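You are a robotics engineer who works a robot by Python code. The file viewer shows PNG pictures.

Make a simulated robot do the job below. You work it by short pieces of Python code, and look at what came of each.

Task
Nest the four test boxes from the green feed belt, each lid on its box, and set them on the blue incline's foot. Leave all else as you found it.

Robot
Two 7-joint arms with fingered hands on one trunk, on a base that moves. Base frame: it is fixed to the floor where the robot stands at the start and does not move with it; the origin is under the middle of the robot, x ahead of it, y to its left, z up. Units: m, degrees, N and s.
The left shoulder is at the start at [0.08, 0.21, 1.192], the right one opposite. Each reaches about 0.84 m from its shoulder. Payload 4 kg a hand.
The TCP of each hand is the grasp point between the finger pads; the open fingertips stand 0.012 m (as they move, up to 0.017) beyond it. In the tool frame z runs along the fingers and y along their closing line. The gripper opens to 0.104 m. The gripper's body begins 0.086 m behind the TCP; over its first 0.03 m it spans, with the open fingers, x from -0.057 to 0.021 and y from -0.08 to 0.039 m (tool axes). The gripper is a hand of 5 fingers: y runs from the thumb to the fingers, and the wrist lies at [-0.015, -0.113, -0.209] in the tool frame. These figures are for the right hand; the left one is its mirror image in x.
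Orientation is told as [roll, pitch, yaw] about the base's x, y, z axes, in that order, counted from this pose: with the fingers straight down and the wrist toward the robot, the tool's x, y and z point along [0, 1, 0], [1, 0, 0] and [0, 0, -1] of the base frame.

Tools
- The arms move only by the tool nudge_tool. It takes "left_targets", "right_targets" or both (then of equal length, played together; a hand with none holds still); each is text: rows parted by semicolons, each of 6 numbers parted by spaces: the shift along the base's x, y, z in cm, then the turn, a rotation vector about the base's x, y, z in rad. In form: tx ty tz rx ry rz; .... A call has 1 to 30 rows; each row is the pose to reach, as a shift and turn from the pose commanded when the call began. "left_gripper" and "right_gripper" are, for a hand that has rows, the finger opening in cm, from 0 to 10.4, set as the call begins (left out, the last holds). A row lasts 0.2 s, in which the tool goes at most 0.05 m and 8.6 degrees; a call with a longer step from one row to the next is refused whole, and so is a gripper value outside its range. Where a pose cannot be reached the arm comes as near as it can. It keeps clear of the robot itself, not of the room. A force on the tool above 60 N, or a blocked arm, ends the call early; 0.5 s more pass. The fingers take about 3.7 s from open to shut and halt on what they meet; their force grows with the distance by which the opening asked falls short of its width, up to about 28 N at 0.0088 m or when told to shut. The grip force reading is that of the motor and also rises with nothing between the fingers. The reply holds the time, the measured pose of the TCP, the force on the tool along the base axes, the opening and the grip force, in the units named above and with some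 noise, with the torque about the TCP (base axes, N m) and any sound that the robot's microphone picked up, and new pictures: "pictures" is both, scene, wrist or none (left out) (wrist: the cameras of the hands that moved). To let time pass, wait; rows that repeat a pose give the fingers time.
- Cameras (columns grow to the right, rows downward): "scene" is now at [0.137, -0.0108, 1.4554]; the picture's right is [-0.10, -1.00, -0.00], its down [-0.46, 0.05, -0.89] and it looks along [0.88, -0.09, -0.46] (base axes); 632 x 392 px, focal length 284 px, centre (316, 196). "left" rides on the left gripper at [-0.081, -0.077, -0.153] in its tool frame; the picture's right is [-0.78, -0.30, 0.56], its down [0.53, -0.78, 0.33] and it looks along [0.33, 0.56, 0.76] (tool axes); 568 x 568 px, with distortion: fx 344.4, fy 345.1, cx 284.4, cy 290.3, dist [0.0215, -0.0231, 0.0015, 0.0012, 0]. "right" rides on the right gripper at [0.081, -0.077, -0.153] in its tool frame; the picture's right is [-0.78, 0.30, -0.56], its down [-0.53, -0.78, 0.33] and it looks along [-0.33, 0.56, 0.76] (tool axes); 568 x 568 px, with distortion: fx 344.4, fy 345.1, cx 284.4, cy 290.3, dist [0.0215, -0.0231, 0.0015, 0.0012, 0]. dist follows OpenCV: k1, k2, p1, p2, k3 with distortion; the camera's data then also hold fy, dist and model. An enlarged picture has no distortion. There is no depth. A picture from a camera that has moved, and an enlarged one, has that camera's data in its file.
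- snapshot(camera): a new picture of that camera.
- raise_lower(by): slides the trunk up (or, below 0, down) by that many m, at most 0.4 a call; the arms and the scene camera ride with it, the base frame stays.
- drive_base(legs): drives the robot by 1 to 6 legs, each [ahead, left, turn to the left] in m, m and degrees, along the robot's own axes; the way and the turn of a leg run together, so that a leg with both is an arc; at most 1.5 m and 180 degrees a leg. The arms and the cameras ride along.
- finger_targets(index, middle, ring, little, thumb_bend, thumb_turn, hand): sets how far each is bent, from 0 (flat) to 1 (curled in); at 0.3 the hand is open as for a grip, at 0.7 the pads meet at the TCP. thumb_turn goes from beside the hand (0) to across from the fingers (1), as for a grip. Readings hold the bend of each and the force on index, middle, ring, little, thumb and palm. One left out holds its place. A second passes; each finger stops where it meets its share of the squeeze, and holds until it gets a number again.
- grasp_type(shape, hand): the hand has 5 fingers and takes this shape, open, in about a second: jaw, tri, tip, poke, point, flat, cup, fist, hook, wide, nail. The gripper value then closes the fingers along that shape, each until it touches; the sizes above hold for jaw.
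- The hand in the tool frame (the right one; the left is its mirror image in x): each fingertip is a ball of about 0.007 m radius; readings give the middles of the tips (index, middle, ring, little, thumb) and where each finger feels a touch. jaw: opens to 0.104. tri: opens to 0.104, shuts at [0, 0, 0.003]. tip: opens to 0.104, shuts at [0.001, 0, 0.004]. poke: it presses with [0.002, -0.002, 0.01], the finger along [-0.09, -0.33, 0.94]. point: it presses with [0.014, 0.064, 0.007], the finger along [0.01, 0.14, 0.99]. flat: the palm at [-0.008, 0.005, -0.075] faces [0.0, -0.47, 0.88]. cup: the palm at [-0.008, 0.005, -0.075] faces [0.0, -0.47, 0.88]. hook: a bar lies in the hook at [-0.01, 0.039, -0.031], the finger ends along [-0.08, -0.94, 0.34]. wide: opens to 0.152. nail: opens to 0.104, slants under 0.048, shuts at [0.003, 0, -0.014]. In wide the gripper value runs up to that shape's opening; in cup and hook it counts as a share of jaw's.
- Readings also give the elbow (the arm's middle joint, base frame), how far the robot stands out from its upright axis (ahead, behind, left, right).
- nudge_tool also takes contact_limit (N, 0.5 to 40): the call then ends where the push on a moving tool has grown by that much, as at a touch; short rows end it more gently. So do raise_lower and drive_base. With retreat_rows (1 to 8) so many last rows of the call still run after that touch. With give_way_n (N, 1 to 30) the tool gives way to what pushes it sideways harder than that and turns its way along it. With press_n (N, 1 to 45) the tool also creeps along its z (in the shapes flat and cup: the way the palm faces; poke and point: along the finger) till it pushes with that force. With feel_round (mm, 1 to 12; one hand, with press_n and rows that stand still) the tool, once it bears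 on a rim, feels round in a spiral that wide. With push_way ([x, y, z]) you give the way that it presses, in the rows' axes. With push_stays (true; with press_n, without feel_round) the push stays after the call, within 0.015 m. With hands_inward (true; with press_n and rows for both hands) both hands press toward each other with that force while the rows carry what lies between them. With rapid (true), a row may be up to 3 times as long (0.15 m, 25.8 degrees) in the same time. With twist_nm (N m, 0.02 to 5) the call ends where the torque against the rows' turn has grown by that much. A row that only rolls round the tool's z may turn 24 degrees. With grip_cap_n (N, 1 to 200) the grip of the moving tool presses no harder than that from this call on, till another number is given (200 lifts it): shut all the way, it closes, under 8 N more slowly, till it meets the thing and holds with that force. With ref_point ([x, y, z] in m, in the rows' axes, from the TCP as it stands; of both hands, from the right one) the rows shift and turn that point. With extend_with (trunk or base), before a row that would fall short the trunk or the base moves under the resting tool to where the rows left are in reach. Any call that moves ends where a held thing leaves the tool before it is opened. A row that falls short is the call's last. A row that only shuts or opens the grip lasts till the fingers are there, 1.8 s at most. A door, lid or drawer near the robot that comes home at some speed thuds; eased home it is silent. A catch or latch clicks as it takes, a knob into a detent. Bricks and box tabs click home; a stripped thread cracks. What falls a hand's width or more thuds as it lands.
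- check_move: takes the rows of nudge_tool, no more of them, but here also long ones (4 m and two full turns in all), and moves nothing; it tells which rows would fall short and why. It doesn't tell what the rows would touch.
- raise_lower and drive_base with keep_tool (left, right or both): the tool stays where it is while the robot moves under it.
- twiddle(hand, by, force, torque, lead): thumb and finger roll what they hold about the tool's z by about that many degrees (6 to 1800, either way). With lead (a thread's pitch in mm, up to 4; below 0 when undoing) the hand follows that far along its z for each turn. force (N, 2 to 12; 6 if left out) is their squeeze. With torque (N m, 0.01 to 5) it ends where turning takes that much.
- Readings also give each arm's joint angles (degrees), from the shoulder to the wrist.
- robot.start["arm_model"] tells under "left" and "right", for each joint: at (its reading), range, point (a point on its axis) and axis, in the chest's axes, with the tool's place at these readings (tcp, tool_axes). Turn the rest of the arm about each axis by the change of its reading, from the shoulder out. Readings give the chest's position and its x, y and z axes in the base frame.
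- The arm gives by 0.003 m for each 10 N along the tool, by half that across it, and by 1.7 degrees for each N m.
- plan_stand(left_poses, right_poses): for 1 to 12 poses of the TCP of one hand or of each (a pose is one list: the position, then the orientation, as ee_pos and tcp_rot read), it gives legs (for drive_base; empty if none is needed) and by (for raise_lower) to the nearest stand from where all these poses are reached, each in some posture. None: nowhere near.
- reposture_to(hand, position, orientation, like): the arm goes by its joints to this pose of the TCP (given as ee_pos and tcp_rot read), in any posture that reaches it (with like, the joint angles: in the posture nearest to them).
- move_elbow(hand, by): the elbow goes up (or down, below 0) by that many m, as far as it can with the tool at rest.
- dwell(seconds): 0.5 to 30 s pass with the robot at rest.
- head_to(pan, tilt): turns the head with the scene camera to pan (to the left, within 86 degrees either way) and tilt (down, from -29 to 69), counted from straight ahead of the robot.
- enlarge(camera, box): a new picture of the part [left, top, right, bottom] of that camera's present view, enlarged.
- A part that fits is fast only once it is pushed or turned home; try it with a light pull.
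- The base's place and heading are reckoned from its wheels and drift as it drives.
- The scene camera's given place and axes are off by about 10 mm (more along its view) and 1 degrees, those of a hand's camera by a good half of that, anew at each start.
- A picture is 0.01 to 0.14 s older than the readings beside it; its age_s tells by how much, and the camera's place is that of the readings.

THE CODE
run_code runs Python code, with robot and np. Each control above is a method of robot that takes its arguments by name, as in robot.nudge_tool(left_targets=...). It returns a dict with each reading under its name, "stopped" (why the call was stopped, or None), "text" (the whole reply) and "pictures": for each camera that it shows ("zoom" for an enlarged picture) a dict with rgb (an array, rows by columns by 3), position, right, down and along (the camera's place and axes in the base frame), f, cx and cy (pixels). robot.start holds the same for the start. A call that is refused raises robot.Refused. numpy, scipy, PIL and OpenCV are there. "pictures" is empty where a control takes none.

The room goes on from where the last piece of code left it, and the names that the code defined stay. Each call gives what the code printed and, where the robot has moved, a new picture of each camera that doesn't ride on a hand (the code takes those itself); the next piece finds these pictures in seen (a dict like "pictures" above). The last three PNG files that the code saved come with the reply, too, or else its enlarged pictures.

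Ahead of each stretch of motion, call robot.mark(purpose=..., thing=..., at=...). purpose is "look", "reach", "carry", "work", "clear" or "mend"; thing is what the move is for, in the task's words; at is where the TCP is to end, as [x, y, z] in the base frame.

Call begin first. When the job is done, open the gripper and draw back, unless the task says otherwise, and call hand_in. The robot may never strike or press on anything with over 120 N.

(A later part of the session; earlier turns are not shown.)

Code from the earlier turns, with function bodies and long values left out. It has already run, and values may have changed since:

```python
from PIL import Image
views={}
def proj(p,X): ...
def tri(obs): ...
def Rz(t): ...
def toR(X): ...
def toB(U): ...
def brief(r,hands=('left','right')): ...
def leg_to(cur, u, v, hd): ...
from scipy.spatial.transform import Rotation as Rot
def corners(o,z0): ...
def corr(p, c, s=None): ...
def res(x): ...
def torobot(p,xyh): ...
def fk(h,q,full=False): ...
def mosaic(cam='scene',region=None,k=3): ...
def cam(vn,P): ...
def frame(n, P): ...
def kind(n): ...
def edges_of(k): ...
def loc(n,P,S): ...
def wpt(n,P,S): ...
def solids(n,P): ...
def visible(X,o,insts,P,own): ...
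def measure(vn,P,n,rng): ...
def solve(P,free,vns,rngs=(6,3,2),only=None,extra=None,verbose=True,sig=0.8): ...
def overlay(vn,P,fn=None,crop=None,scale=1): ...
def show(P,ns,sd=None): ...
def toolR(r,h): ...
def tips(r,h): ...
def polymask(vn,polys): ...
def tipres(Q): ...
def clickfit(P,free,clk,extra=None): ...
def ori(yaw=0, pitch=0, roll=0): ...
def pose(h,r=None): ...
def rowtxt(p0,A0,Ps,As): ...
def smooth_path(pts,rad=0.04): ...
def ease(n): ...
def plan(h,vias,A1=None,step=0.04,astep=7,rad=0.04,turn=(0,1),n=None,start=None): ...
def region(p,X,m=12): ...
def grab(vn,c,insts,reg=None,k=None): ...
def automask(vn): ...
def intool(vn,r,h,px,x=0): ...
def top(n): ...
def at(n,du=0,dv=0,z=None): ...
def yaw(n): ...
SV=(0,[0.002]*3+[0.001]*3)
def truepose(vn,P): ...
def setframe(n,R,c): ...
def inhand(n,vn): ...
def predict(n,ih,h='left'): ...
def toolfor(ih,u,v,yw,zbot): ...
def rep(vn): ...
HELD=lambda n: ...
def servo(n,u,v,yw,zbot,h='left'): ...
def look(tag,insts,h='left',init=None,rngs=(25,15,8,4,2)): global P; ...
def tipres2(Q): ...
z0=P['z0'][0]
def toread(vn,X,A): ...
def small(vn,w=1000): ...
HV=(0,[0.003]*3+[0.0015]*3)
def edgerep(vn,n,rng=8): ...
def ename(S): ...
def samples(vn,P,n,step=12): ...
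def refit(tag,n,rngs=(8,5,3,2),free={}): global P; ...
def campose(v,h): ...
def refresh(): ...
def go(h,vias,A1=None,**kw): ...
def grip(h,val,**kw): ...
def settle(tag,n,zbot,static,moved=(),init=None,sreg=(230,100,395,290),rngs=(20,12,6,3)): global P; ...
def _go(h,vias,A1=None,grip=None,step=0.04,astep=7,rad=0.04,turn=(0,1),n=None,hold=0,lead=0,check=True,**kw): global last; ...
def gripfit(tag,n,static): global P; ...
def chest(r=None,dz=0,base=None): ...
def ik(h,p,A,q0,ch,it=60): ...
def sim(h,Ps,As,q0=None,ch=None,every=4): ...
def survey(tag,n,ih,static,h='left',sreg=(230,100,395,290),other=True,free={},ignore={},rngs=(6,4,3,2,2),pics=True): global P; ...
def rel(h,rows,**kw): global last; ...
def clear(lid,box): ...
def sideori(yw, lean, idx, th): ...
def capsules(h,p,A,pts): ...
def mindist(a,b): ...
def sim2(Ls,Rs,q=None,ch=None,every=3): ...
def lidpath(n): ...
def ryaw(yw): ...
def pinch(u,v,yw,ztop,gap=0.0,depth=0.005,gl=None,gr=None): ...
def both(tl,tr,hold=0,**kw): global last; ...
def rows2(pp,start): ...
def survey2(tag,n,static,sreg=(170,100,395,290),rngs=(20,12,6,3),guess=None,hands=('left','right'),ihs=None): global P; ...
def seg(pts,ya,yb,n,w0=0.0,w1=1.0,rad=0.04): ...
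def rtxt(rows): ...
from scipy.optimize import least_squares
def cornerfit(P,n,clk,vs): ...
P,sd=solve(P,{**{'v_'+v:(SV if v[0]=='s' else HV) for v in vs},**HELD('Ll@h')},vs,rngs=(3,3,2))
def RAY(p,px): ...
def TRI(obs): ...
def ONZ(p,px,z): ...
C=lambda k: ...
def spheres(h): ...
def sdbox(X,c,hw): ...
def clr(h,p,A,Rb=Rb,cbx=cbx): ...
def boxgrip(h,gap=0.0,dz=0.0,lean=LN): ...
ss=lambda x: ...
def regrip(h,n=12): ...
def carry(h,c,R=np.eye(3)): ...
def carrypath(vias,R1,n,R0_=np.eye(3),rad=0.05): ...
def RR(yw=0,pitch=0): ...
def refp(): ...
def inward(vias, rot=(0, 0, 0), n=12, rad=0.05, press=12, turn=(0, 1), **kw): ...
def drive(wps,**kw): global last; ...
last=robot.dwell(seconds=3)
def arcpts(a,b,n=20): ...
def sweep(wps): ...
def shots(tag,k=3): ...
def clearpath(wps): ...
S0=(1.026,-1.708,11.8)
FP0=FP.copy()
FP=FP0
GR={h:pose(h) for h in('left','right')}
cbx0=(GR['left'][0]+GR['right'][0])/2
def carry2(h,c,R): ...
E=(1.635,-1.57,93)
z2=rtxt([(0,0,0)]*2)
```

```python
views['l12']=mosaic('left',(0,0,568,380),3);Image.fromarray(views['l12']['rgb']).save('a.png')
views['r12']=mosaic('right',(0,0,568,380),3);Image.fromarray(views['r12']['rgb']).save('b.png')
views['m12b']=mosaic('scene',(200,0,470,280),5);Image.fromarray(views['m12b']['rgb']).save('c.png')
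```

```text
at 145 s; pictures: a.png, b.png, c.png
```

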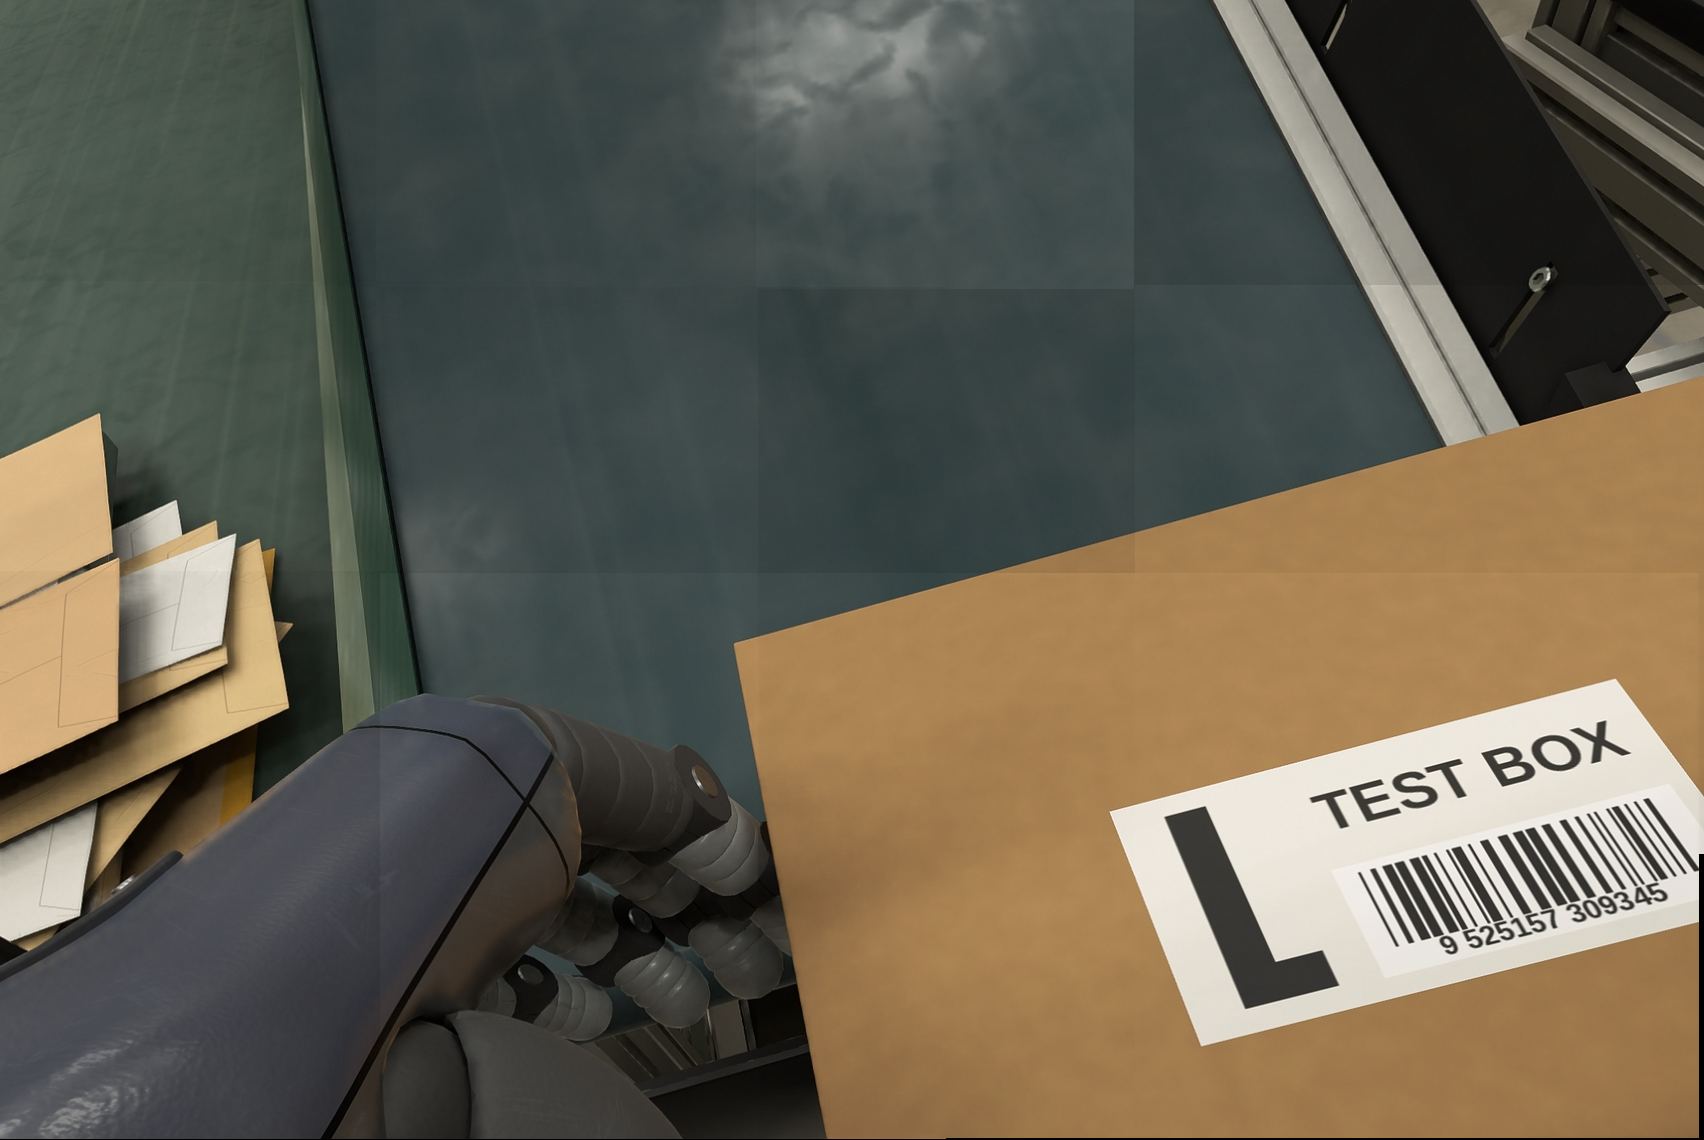

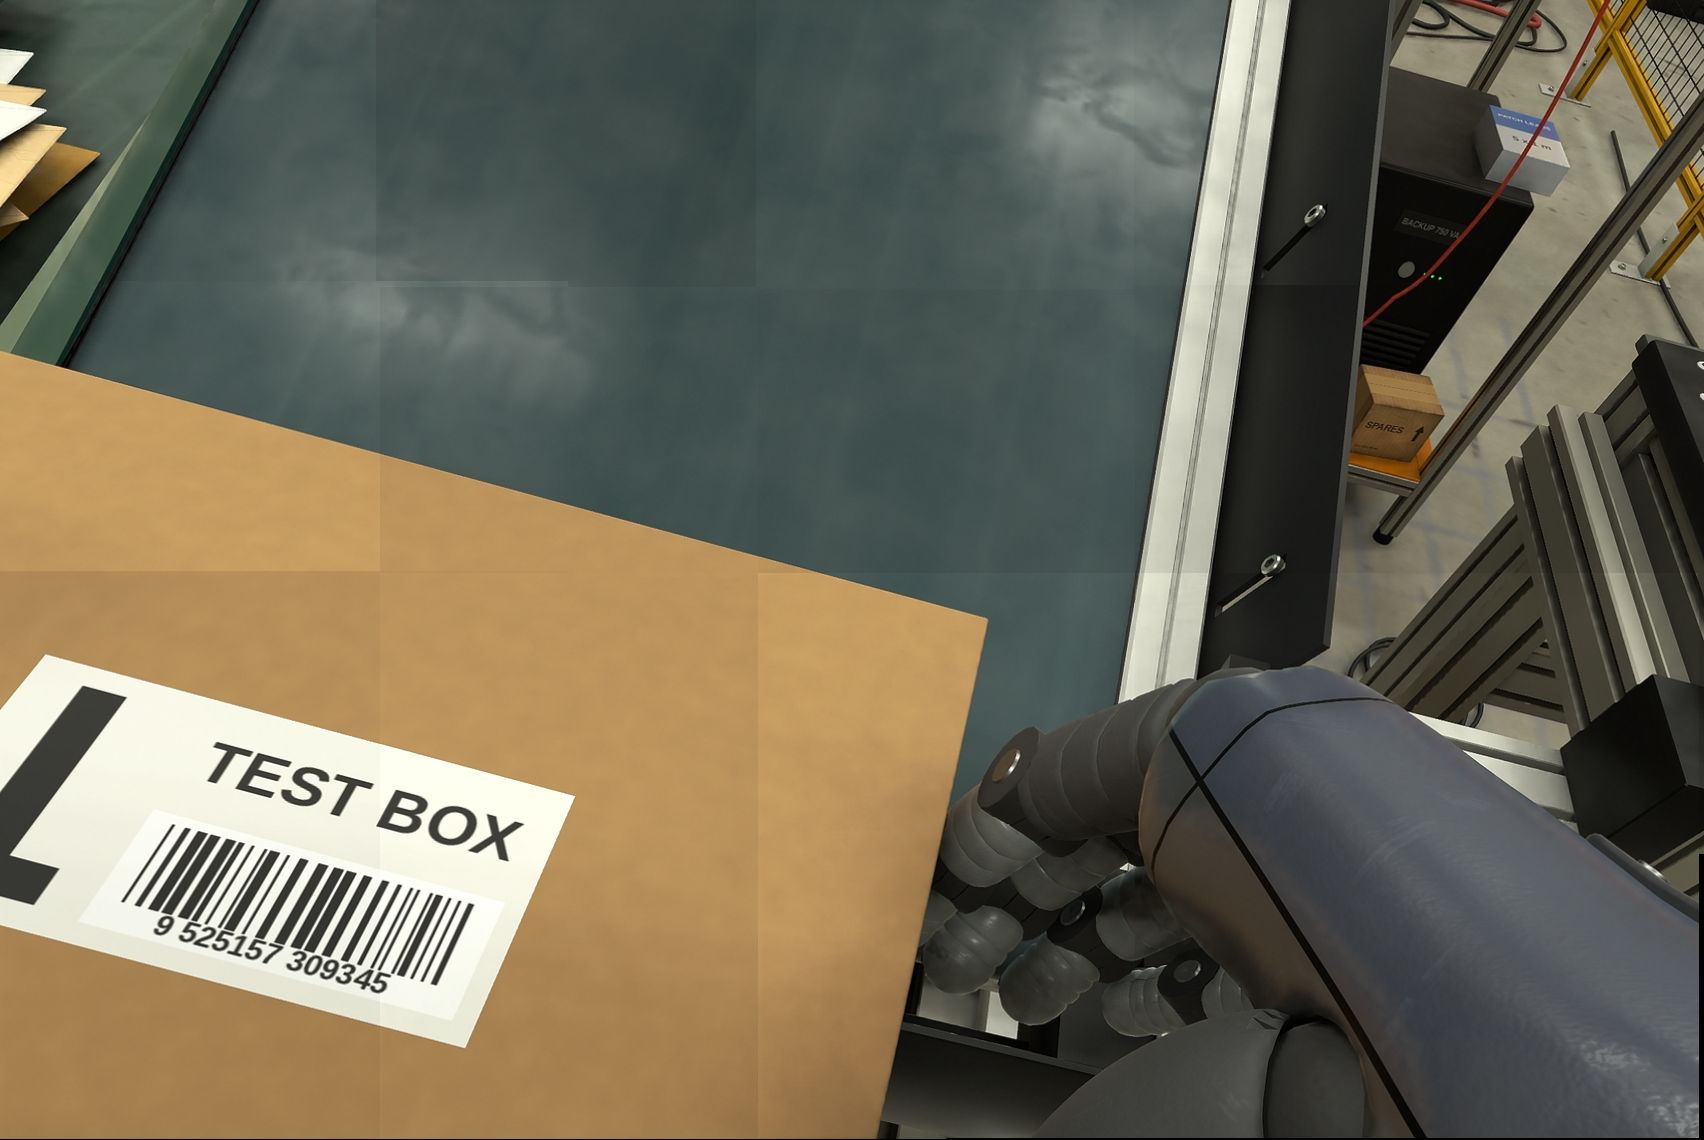

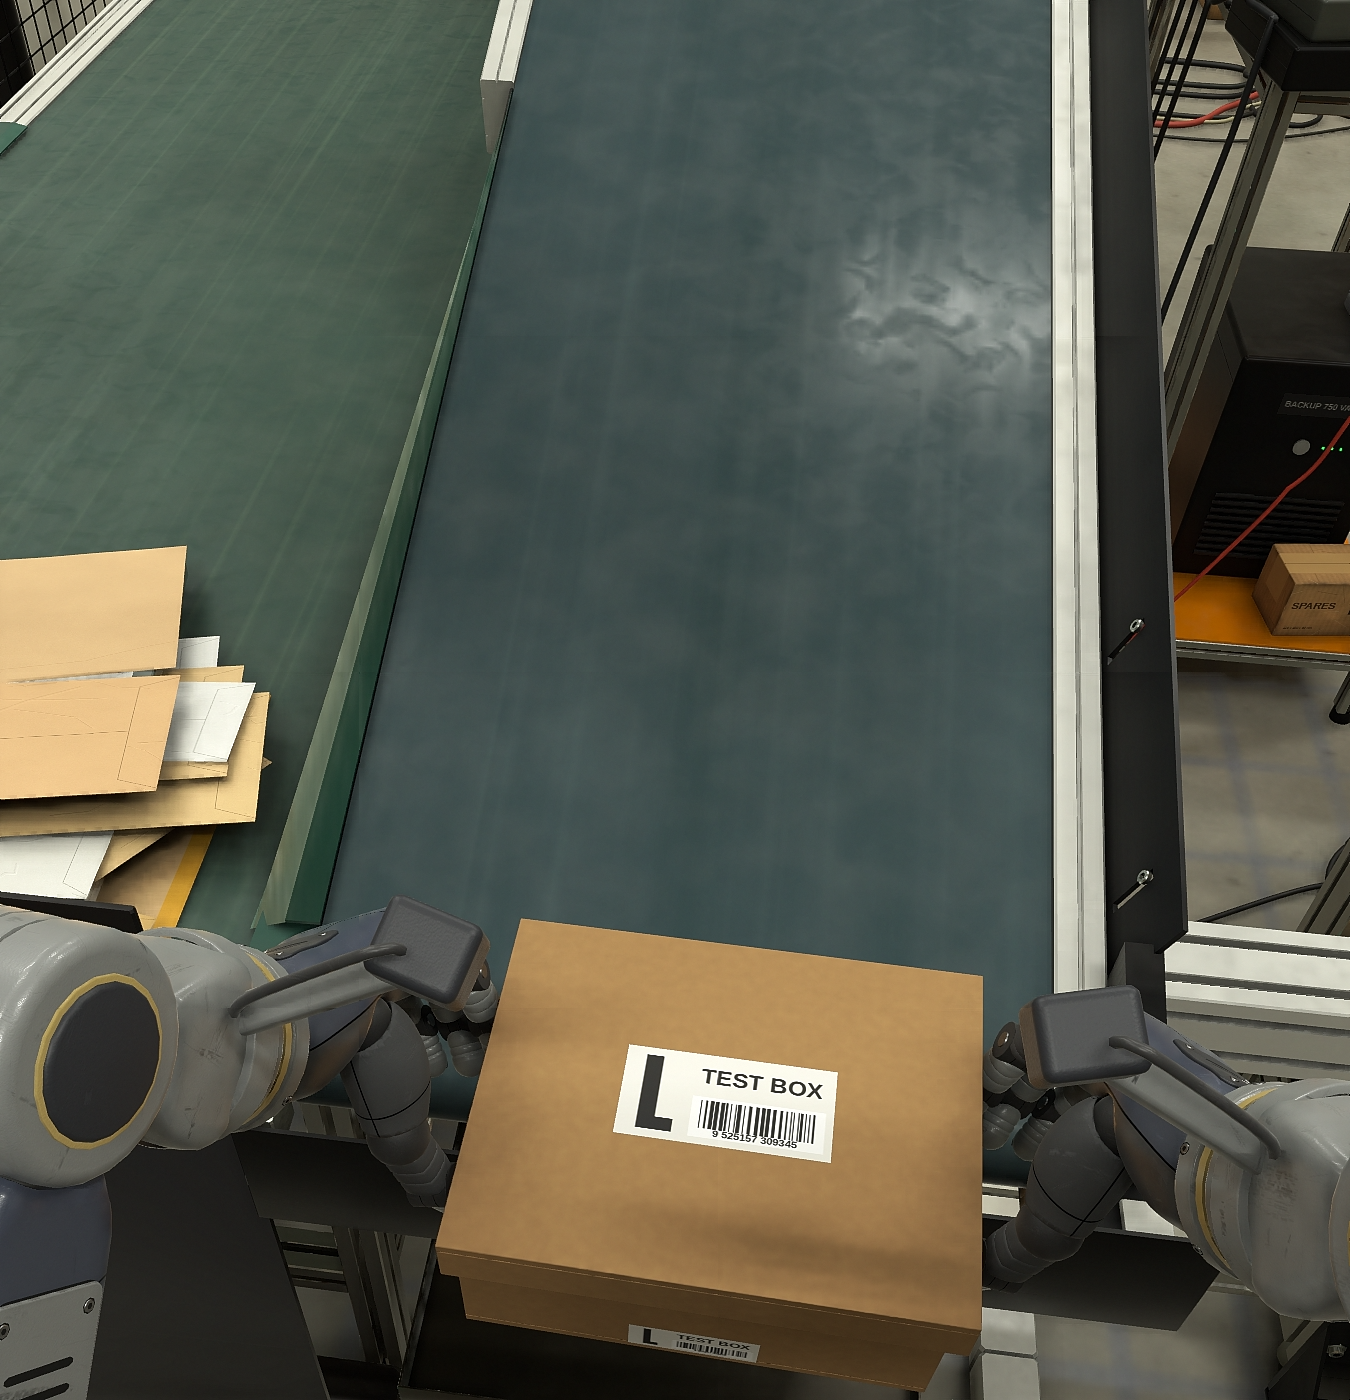

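```python
CV={'l':corr(views['l12'],P['cam_left']),'r':corr(views['r12'],P['cam_right']),'s':C('m12b'),'o':C('m11b')}
def moved(p,x):
    q=dict(p);R=Rot.from_rotvec(x[:3]).as_matrix()
    for k in('right','down','along'): q[k]=R@p[k]
    q['position']=p['position']+x[3:];return q
lines={'L':{'l':[(309,0),(424,692)],'r':[(261,0),(69,367)],'s':[(513,90),(326,921)]},'R':{'l':[(1211,0),(1445,446)],'r':[(1228,0),(1117,703)],'s':[(1051,0),(1053,992)],'o':[(0,22),(950,428)]}}
pts={'pin2':{'l':(1540,279),'r':(1272,565),'s':(1144,877),'o':(809,290)},'pin1':{'r':(1314,214),'s':(1136,626),'o':(586,193)},'railtop':{'l':(1665,314),'r':(1323,649),'s':(1183,933),'o':(873,280)},
'panel':{'s':(135,907),'o':(359,775)},'env':{'l':(100,414),'s':(186,546)},'env2':{'l':(236,534),'r':(46,110),'s':(255,683)},'env3':{'l':(289,708),'s':(255,821),'o':(215,846)},'strip':{'s':(1177,1330),'o':(1127,484)}}
def inc(x):
    ps,al=x[2],x[3];f=np.array([np.cos(ps)*np.cos(al),np.sin(ps)*np.cos(al),np.sin(al)]);l=np.array([-np.sin(ps),np.cos(ps),0]);return np.array([x[0],-0.85,x[1]]),f,l,np.cross(f,l)
def camsof(x): return {k:moved(CV[k],x[5+6*i:11+6*i]) for i,k in enumerate('lrso')}
def res(x):
    o,f,l,n=inc(x);cs=camsof(x);r=[]
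    for nm,s in(('L',1),('R',-1)):
        for k,pp_ in lines[nm].items():
            a=toB(o+s*l*x[4]/2);N=np.cross(a-cs[k]['position'],toB(f));N/=np.linalg.norm(N);r+=[N@RAY(cs[k],px)*cs[k]['f']/1.2 for px in pp_]
    for nm,ob in pts.items():
        X=toB(TRI([(cs[k],px) for k,px in ob.items()])[0])
        for k,px in ob.items(): r+=list((np.ravel(proj(cs[k],X[None]))-px)/1.2)
    sg=np.r_[HV[1],HV[1],SV[1],[0.003,0.003,0.03,0.03,0.03,0.002]];return np.r_[r,x[5:]/sg]
s=least_squares(res,np.r_[1.58,0.82,np.radians(93),np.radians(16),0.4,np.zeros(24)],x_scale=1e-3,loss='soft_l1');xi=s.x
sd=np.sqrt(np.diag(np.linalg.inv(s.jac.T@s.jac)));print(s.fun.round(1))
print('u,z',xi[:2],'yaw,slope',np.degrees(xi[2:4]),'w',xi[4],'sd',sd[:5]);IO,IF,IL,IN=inc(xi);cs=camsof(xi);print(xi[-6:])
toI=lambda U:(np.array(U)-IO)@np.array([IF,IL,IN]).T
LM={}
for nm,ob in pts.items(): LM[nm]=TRI([(cs[k],px) for k,px in ob.items()])[0];print(nm,LM[nm],toI(LM[nm]))
def ONI(p,px,h=0):
    d=toR(RAY(p,px));c=toR(p['position']);return c+d*((IO+h*IN-c)@IN)/(d@IN)
for px in[(600,822),(895,505),(960,432)]: print('tangent',toI(ONI(cs['o'],px)))
print('end',toI(ONI(cs['s'],(450,1117),-0.02)),toI(ONI(cs['s'],(1000,1183),-0.02)))
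# the box in the hands
m=(toR(pose('left')[0])+toR(pose('right')[0]))/2
P['p_Ll@h']=np.array([m[0],m[1]-0.001,np.radians(92.6+90)]);P['e_Ll@h']=np.array([m[2]+0.016-z0,0,0])
T=survey2('48','Ll@h',[],sreg=(230,160,470,300),rngs=(20,12,8,4))
```

```text
[ 0.4 -0.7  0.2 -0.2 -0.7  1.3  0.6  0.7 -0.6  0.   0.9 -0.1 -1.1 -2.2 -0.2 -0.2 -0.2 -0.   0.1 -0.2  0.3  0.1  0.1  0.  -0.   0.3 -0.3 -0.2  1.6  0.2 -0.1
 -0.4  0.2 -0.2 -0.4  0.4  0.1  0.4 -0.5 -0.2 -0.   0.1  0.1 -0.   0.1  0.1 -0.2  0.3  0.1 -0.3 -0.3 -0.7 -0.1 -0.3  1.1  0.4  0.1  0.3 -0.2 -0.  -0.2  0.8
 -0.4  0.2  0.3  0.   0.3 -0.2  0.4 -0.4  0.   0.1 -0.3  0.1 -0.1  0.1 -0.2  0.2 -0.3 -0.7  0.3  0.3 -0.1 -0.7]
u,z [1.5771 0.8297] yaw,slope [94.2572 15.6841] w 0.401386854174834 sd [0.0013 0.0028 0.0021 0.0036 0.0022]
[-0.0008 -0.002   0.0081  0.0085 -0.002  -0.0013]
pin2 [ 1.8198 -0.8515  0.8513] [-0.013  -0.2418  0.0261]
pin1 [ 1.8074 -0.6936  0.8977] [ 0.1521 -0.2413  0.028 ]
railtop [ 1.8344 -0.8981  0.8608] [-0.0561 -0.2529  0.0481]
panel [ 1.3491 -1.0521  0.9318] [-0.1501  0.2424  0.1482]
env [ 1.178  -0.6302  0.8222] [ 0.2375  0.3817 -0.0745]
env2 [ 1.2805 -0.7665  0.8243] [ 0.0999  0.2896 -0.0336]
env3 [ 1.3278 -0.892   0.8305] [-0.0222  0.2517  0.0071]
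strip [ 1.8792 -1.0267  0.6885] [-0.2294 -0.2881 -0.0822]
tangent [-0.1547  0.162   0.    ]
tangent [-0.152  -0.1166  0.    ]
tangent [-0.1496 -0.1982 -0.    ]
end [-0.1767  0.1145 -0.02  ] [-0.1779 -0.1784 -0.02  ]
L48 {'Ll@h': (34, 0.09)}
R48 {'Ll@h': (33, 0.08)}
s48 {'Ll@h': (48, 0.03)}
Ll@h uv [ 1.6242 -1.1213] yaw 182.01 dims [187.9 151.9  21.4] zbot 0.9402 tilt [ 2.27 -0.69] 
L48 Ll@h Ft(10)-0.1 Rt(16)0.0 Lt(8)-0.0
R48 Ll@h Rt(16)0.0 Nt(10)-0.1 Lt(7)-0.0
s48 Ll@h Ft(2)0.1 FLv(2)0.2 Rt(16)0.0 Nt(3)0.1 Lt(16)-0.0 Lb(8)0.1 NLv(2)0.3
L48 true-read (mm) [ 0.2118 -0.0538  0.2782] deg [-0.0141  0.0114 -0.1157]
left tips in the thing (mm) [[96.3, -35.5, -17.7], [109.5, -31.7, -24.5], [126.6, -31.2, -27.7], [145.6, -31.5, -22.5], [97.1, 36.6, -14.2]]
R48 true-read (mm) [-0.5831 -0.6871  1.2251] deg [0.0142 0.0035 0.1832]
right tips in the thing (mm) [[-91.2, -39.2, -19.5], [-105.8, -36.5, -25.7], [-122.0, -36.9, -29.4], [-140.6, -37.8, -24.8], [-93.7, 32.1, -15.3]]
at 145 s; pictures: x.png, hands.png, ov_s48.png
```

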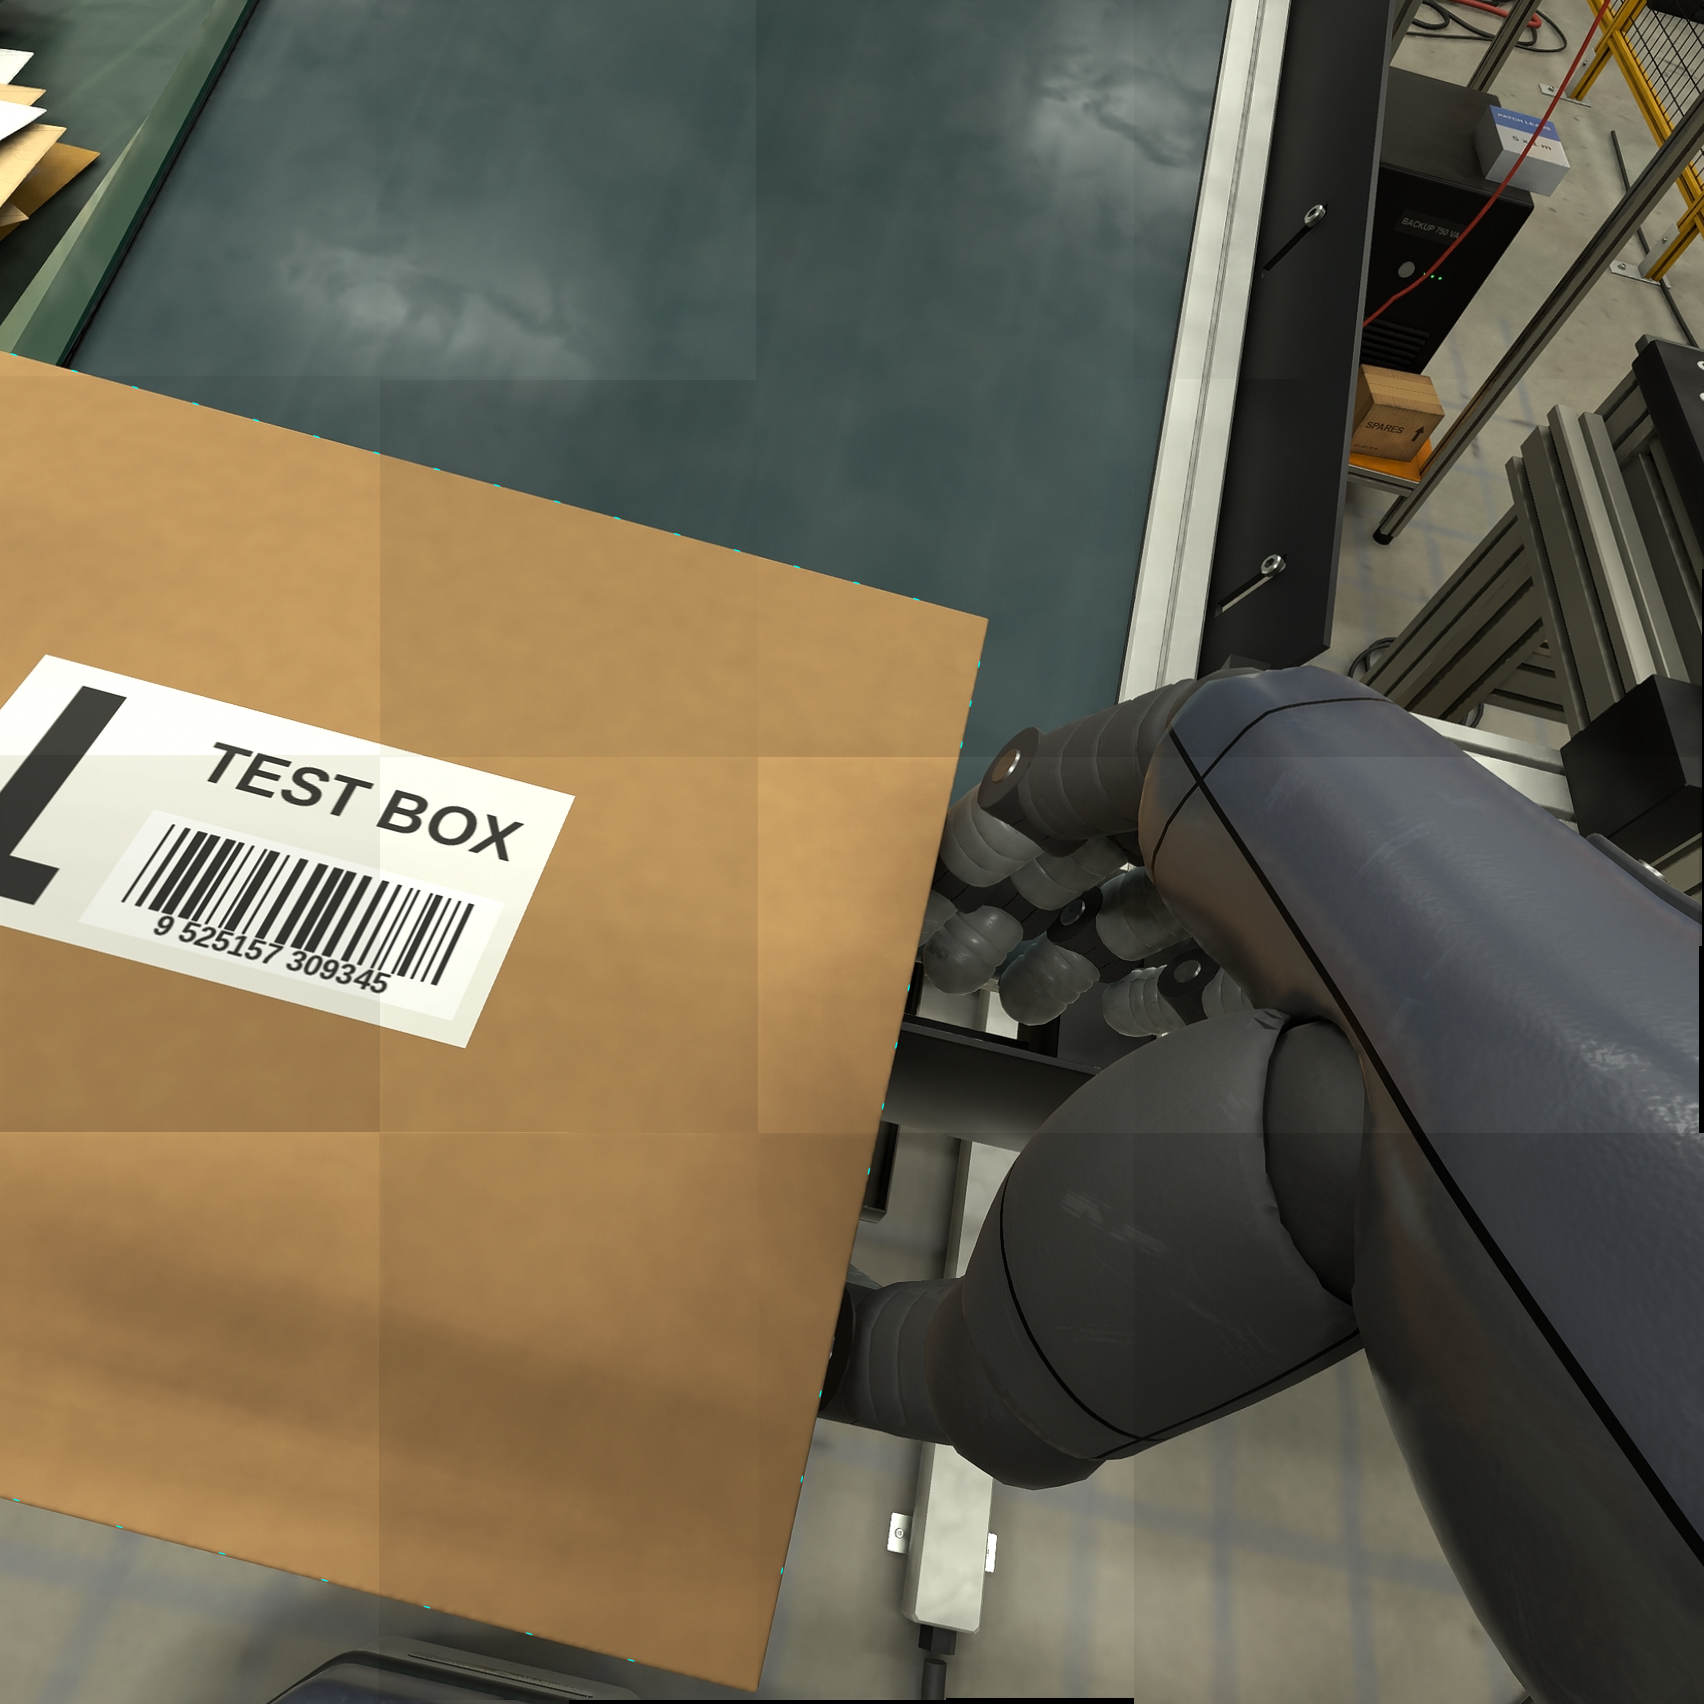

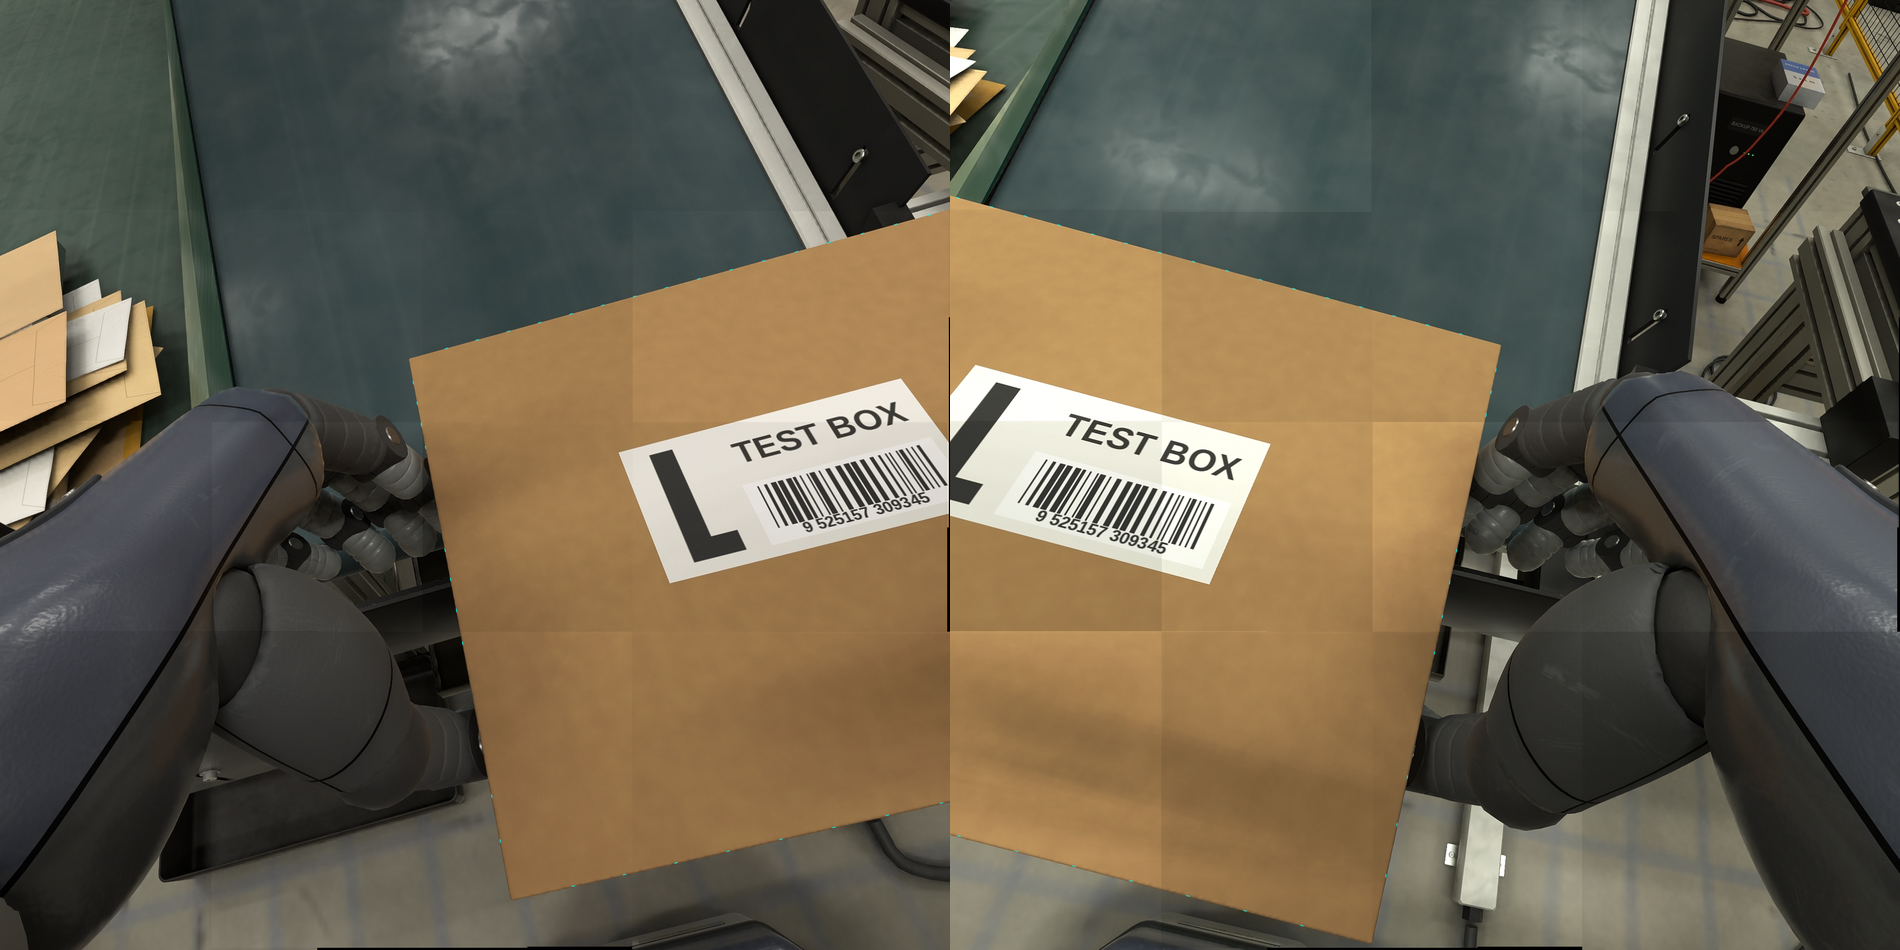

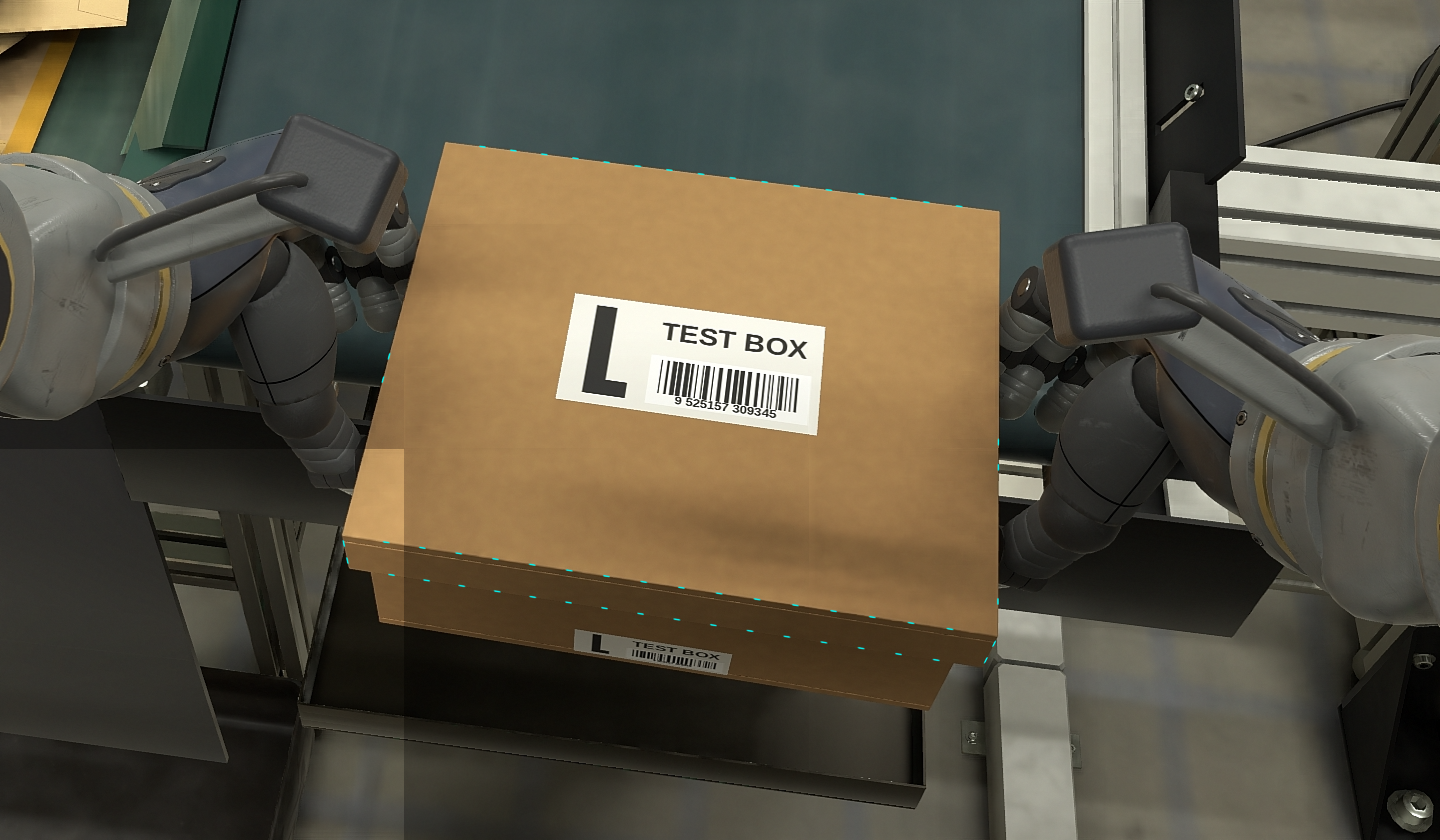

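```python
def placeplan(s_,l_,h_):
    Rl,cl_=frame('Ll@h',P);bot=cl_-0.045*Rl[:,2];Rt=np.array([toB(IL),-toB(IF),toB(IN)]).T;D=Rt@Rl.T
    m=(T['left'][0]+T['right'][0])/2;m1=toB(IO+s_*IF+l_*IL+h_*IN)+D@(m-bot)
    return toR(m1-m),np.degrees(toR(Rot.from_matrix(D).as_rotvec())),m,bot,Rl
d,w,m,bot,Rl=placeplan(0.003,-0.022,0.009);print(d,w)
vias=[d*[0.93,0.93,0]+[0,0,d[2]+0.05],d]
pts_,s_=smooth_path([np.zeros(3)]+vias,0.05);q={h:last[h+'_joint angles'] for h in T}
pan=np.array([LM['panel']+IL*t for t in np.linspace(0,0.1,11)])
def segd(X,a,b): t=np.clip((X-a)@(b-a)/((b-a)@(b-a)),0,1);return np.linalg.norm(X-a-t[:,None]*(b-a),axis=1).min()
for e in ease(16):
    sh=toB(np.array([np.interp(e*s_[-1],s_,pts_[:,i]) for i in range(3)]));D=Rot.from_rotvec(toB(np.radians(w))*np.clip((e-0.25)/0.68,0,1)).as_matrix();o=[]
    cor=np.array([toI(toR(m+sh+D@(bot+Rl@[a*0.09,b*0.072,0]-m))) for a in(1,-1) for b in(1,-1)])
    for h in T:
        p_,A_=m+sh+D@(T[h][0]-m),D@T[h][1];q[h],er,J=ik(h,p_,A_,q[h],chest());S,r=spheres(h);W=toR(S@A_.T+p_)
        if h=='left': o+=[er,segd(pan,J[3],J[5])-0.048,np.linalg.norm(pan-J[5],axis=1).min()-0.065,segd(pan,J[5],toR(p_+A_@[0.017,0,-0.09]))-0.045]
        else: o+=[er,(toI(W)[:,1]-r).min()+0.243]
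    print('box %.3f | err, forearm, wrist, hand to panel | err, hand to rail'%cor[:,2].min(),np.round(o,3))
print(q)
```

```text
[-0.0248  0.2643 -0.057 ] [13.3792  1.5002  2.3415]
box 0.117 | err, forearm, wrist, hand to panel | err, hand to rail [0.    0.23  0.213 0.115 0.    0.027]
box 0.114 | err, forearm, wrist, hand to panel | err, hand to rail [0.    0.223 0.206 0.11  0.    0.027]
box 0.109 | err, forearm, wrist, hand to panel | err, hand to rail [0.    0.211 0.194 0.102 0.    0.027]
box 0.102 | err, forearm, wrist, hand to panel | err, hand to rail [0.    0.196 0.18  0.095 0.    0.028]
box 0.096 | err, forearm, wrist, hand to panel | err, hand to rail [0.    0.182 0.166 0.09  0.    0.028]
box 0.091 | err, forearm, wrist, hand to panel | err, hand to rail [0.    0.17  0.155 0.089 0.    0.028]
box 0.086 | err, forearm, wrist, hand to panel | err, hand to rail [0.    0.158 0.144 0.091 0.    0.028]
box 0.081 | err, forearm, wrist, hand to panel | err, hand to rail [0.    0.147 0.134 0.095 0.    0.029]
box 0.076 | err, forearm, wrist, hand to panel | err, hand to rail [0.    0.136 0.124 0.099 0.    0.029]
box 0.071 | err, forearm, wrist, hand to panel | err, hand to rail [0.    0.127 0.116 0.103 0.    0.029]
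box 0.065 | err, forearm, wrist, hand to panel | err, hand to rail [0.    0.117 0.109 0.106 0.    0.029]
box 0.054 | err, forearm, wrist, hand to panel | err, hand to rail [0.    0.105 0.098 0.105 0.    0.03 ]
box 0.039 | err, forearm, wrist, hand to panel | err, hand to rail [0.    0.091 0.083 0.097 0.    0.03 ]
box 0.024 | err, forearm, wrist, hand to panel | err, hand to rail [0.    0.079 0.07  0.087 0.    0.03 ]
box 0.013 | err, forearm, wrist, hand to panel | err, hand to rail [0.    0.072 0.062 0.081 0.    0.03 ]
box 0.009 | err, forearm, wrist, hand to panel | err, hand to rail [0.    0.07  0.06  0.079 0.    0.03 ]
{'left': array([ -4.6728,  41.974 ,   4.5828,  57.8193,  15.1035, -48.1051,   9.4641]), 'right': array([  0.3963,  44.9578,  -7.8721,  52.5155,  24.4569, -45.0398,  10.3378])}
at 145 s; pictures: none, as the robot has not moved
```

```python
d,w,m,bot,Rl=placeplan(0.003,-0.01,0.008)
robot.mark(purpose='carry',thing="nested test boxes onto the blue incline's foot",at=(T['right'][0]+toB(d)).tolist())
vias=[d*[0.93,0.93,0]+[0,0,d[2]+0.05],d]
inward(vias,w,n=16,press=13,turn=(0.25,0.93))
D=Rot.from_rotvec(toB(np.radians(w))).as_matrix();Rl,cl_=frame('Ll@h',P);setframe('Ll@h',D@Rl,m+toB(d)+D@(cl_-m))
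T=survey2('49','Ll@h',[],sreg=(240,60,470,260),rngs=(20,12,8,4))
def boxI(n='Ll@h'):
    Rl,cl_=frame(n,P);bot=cl_-0.045*Rl[:,2];c=np.array([toI(toR(bot+Rl@[a*0.09,b*0.072,0])) for a in(1,-1) for b in(1,-1)]);print('bottom corners on the incline (mm)',(c*1000).round(1).tolist());return c
boxI()
```

```text
t 148.9 stopped: None base [2.0977, -0.8933, 113.5] chest [2.0961, -0.8886, 1.1911]
left pos [1.701, -0.2835, 0.8698] room [ 1.491  -0.8665  0.8698] rot [-25.6, -11.4, 122.3] F [-11.0, -4.6, -1.0] T [-0.03, 0.0, 0.1] gap 0.0559 grip 0.7 ff [7.0, 0.0, 0.1, 0.1, 5.1, 0.0] elbow(room) [ 1.4367 -1.3233  0.9523] q [-3.8, 41.1, 4.6, 59.6, 15.2, -49.0, 9.3]
right pos [1.8733, -0.1977, 0.8683] room [ 1.6825 -0.8471  0.8683] rot [26.9, -11.4, 108.8] F [10.8, 4.8, -0.3] T [-0.06, -0.05, -0.01] gap 0.056 grip 1.2 ff [6.6, 0.0, 0.0, 0.0, 5.9, 0.1] elbow(room) [ 1.838  -1.2901  0.9623] q [-1.1, 44.3, -8.0, 53.8, 21.5, -44.8, 13.5]
   left_touch : [[-0.0082, 0.0381, 0.0109], None, None, None, [-0.0001, -0.0383, -0.0034]]
   right_touch : [[0.0071, 0.0377, 0.0113], None, None, None, [-0.0001, -0.0392, 0.0008]]
   left joints allow a turn about the tool's z of : [70.0, -90.0]
   right joints allow a turn about the tool's z of : [80.0, -60.0]
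left settled [ 1.4914 -0.8656  0.8696] [[-0.004, 0.036, 0.0038], [0.0112, 0.0343, 0.0046], [0.028, 0.036, 0.0005], [0.043, 0.0382, -0.012], [0.0062, -0.0349, 0.0018]]
right settled [ 1.6806 -0.8458  0.8685] [[0.005, 0.0356, 0.0049], [-0.0111, 0.0348, 0.0041], [-0.0271, 0.037, 0.0003], [-0.0416, 0.0394, -0.012], [-0.0061, -0.0348, 0.0026]]
L49 {'Ll@h': (32, 0.05)}
R49 {'Ll@h': (30, 0.05)}
s49 {'Ll@h': (55, 0.09)}
Ll@h uv [ 1.5878 -0.8614] yaw -175.37 dims [187.9 151.9  21.4] zbot 0.8823 tilt [15.98  1.17] 
L49 Ll@h Ft(8)-0.0 Rt(16)0.0 Lt(8)0.1
R49 Ll@h Rt(15)0.0 Nt(8)0.0 Lt(7)-0.0
s49 Ll@h Ft(2)0.0 FLv(2)0.1 Rt(14)0.0 Nt(3)0.0 Lt(16)-0.1 Lb(16)0.3 NLv(2)0.2
L49 true-read (mm) [ 0.0364 -0.4064 -0.506 ] deg [-0.0363  0.0797  0.0545]
left tips in the thing (mm) [[95.5, -35.5, -18.1], [108.7, -31.7, -24.8], [125.8, -31.1, -27.9], [144.7, -31.5, -22.7], [97.1, 36.0, -14.8]]
R49 true-read (mm) [-0.064  -0.4246  1.3441] deg [ 0.0195 -0.115   0.0278]
right tips in the thing (mm) [[-91.1, -39.7, -19.5], [-105.7, -36.7, -25.5], [-122.0, -36.8, -29.0], [-140.5, -37.5, -24.2], [-94.1, 31.5, -16.5]]
bottom corners on the incline (mm) [[-69.8, 79.8, 8.6], [74.2, 80.7, 9.4], [-68.6, -100.2, 8.6], [75.4, -99.3, 9.4]]
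at 149 s; pictures: scene, x.png, hands.png, ov_s49.png
```

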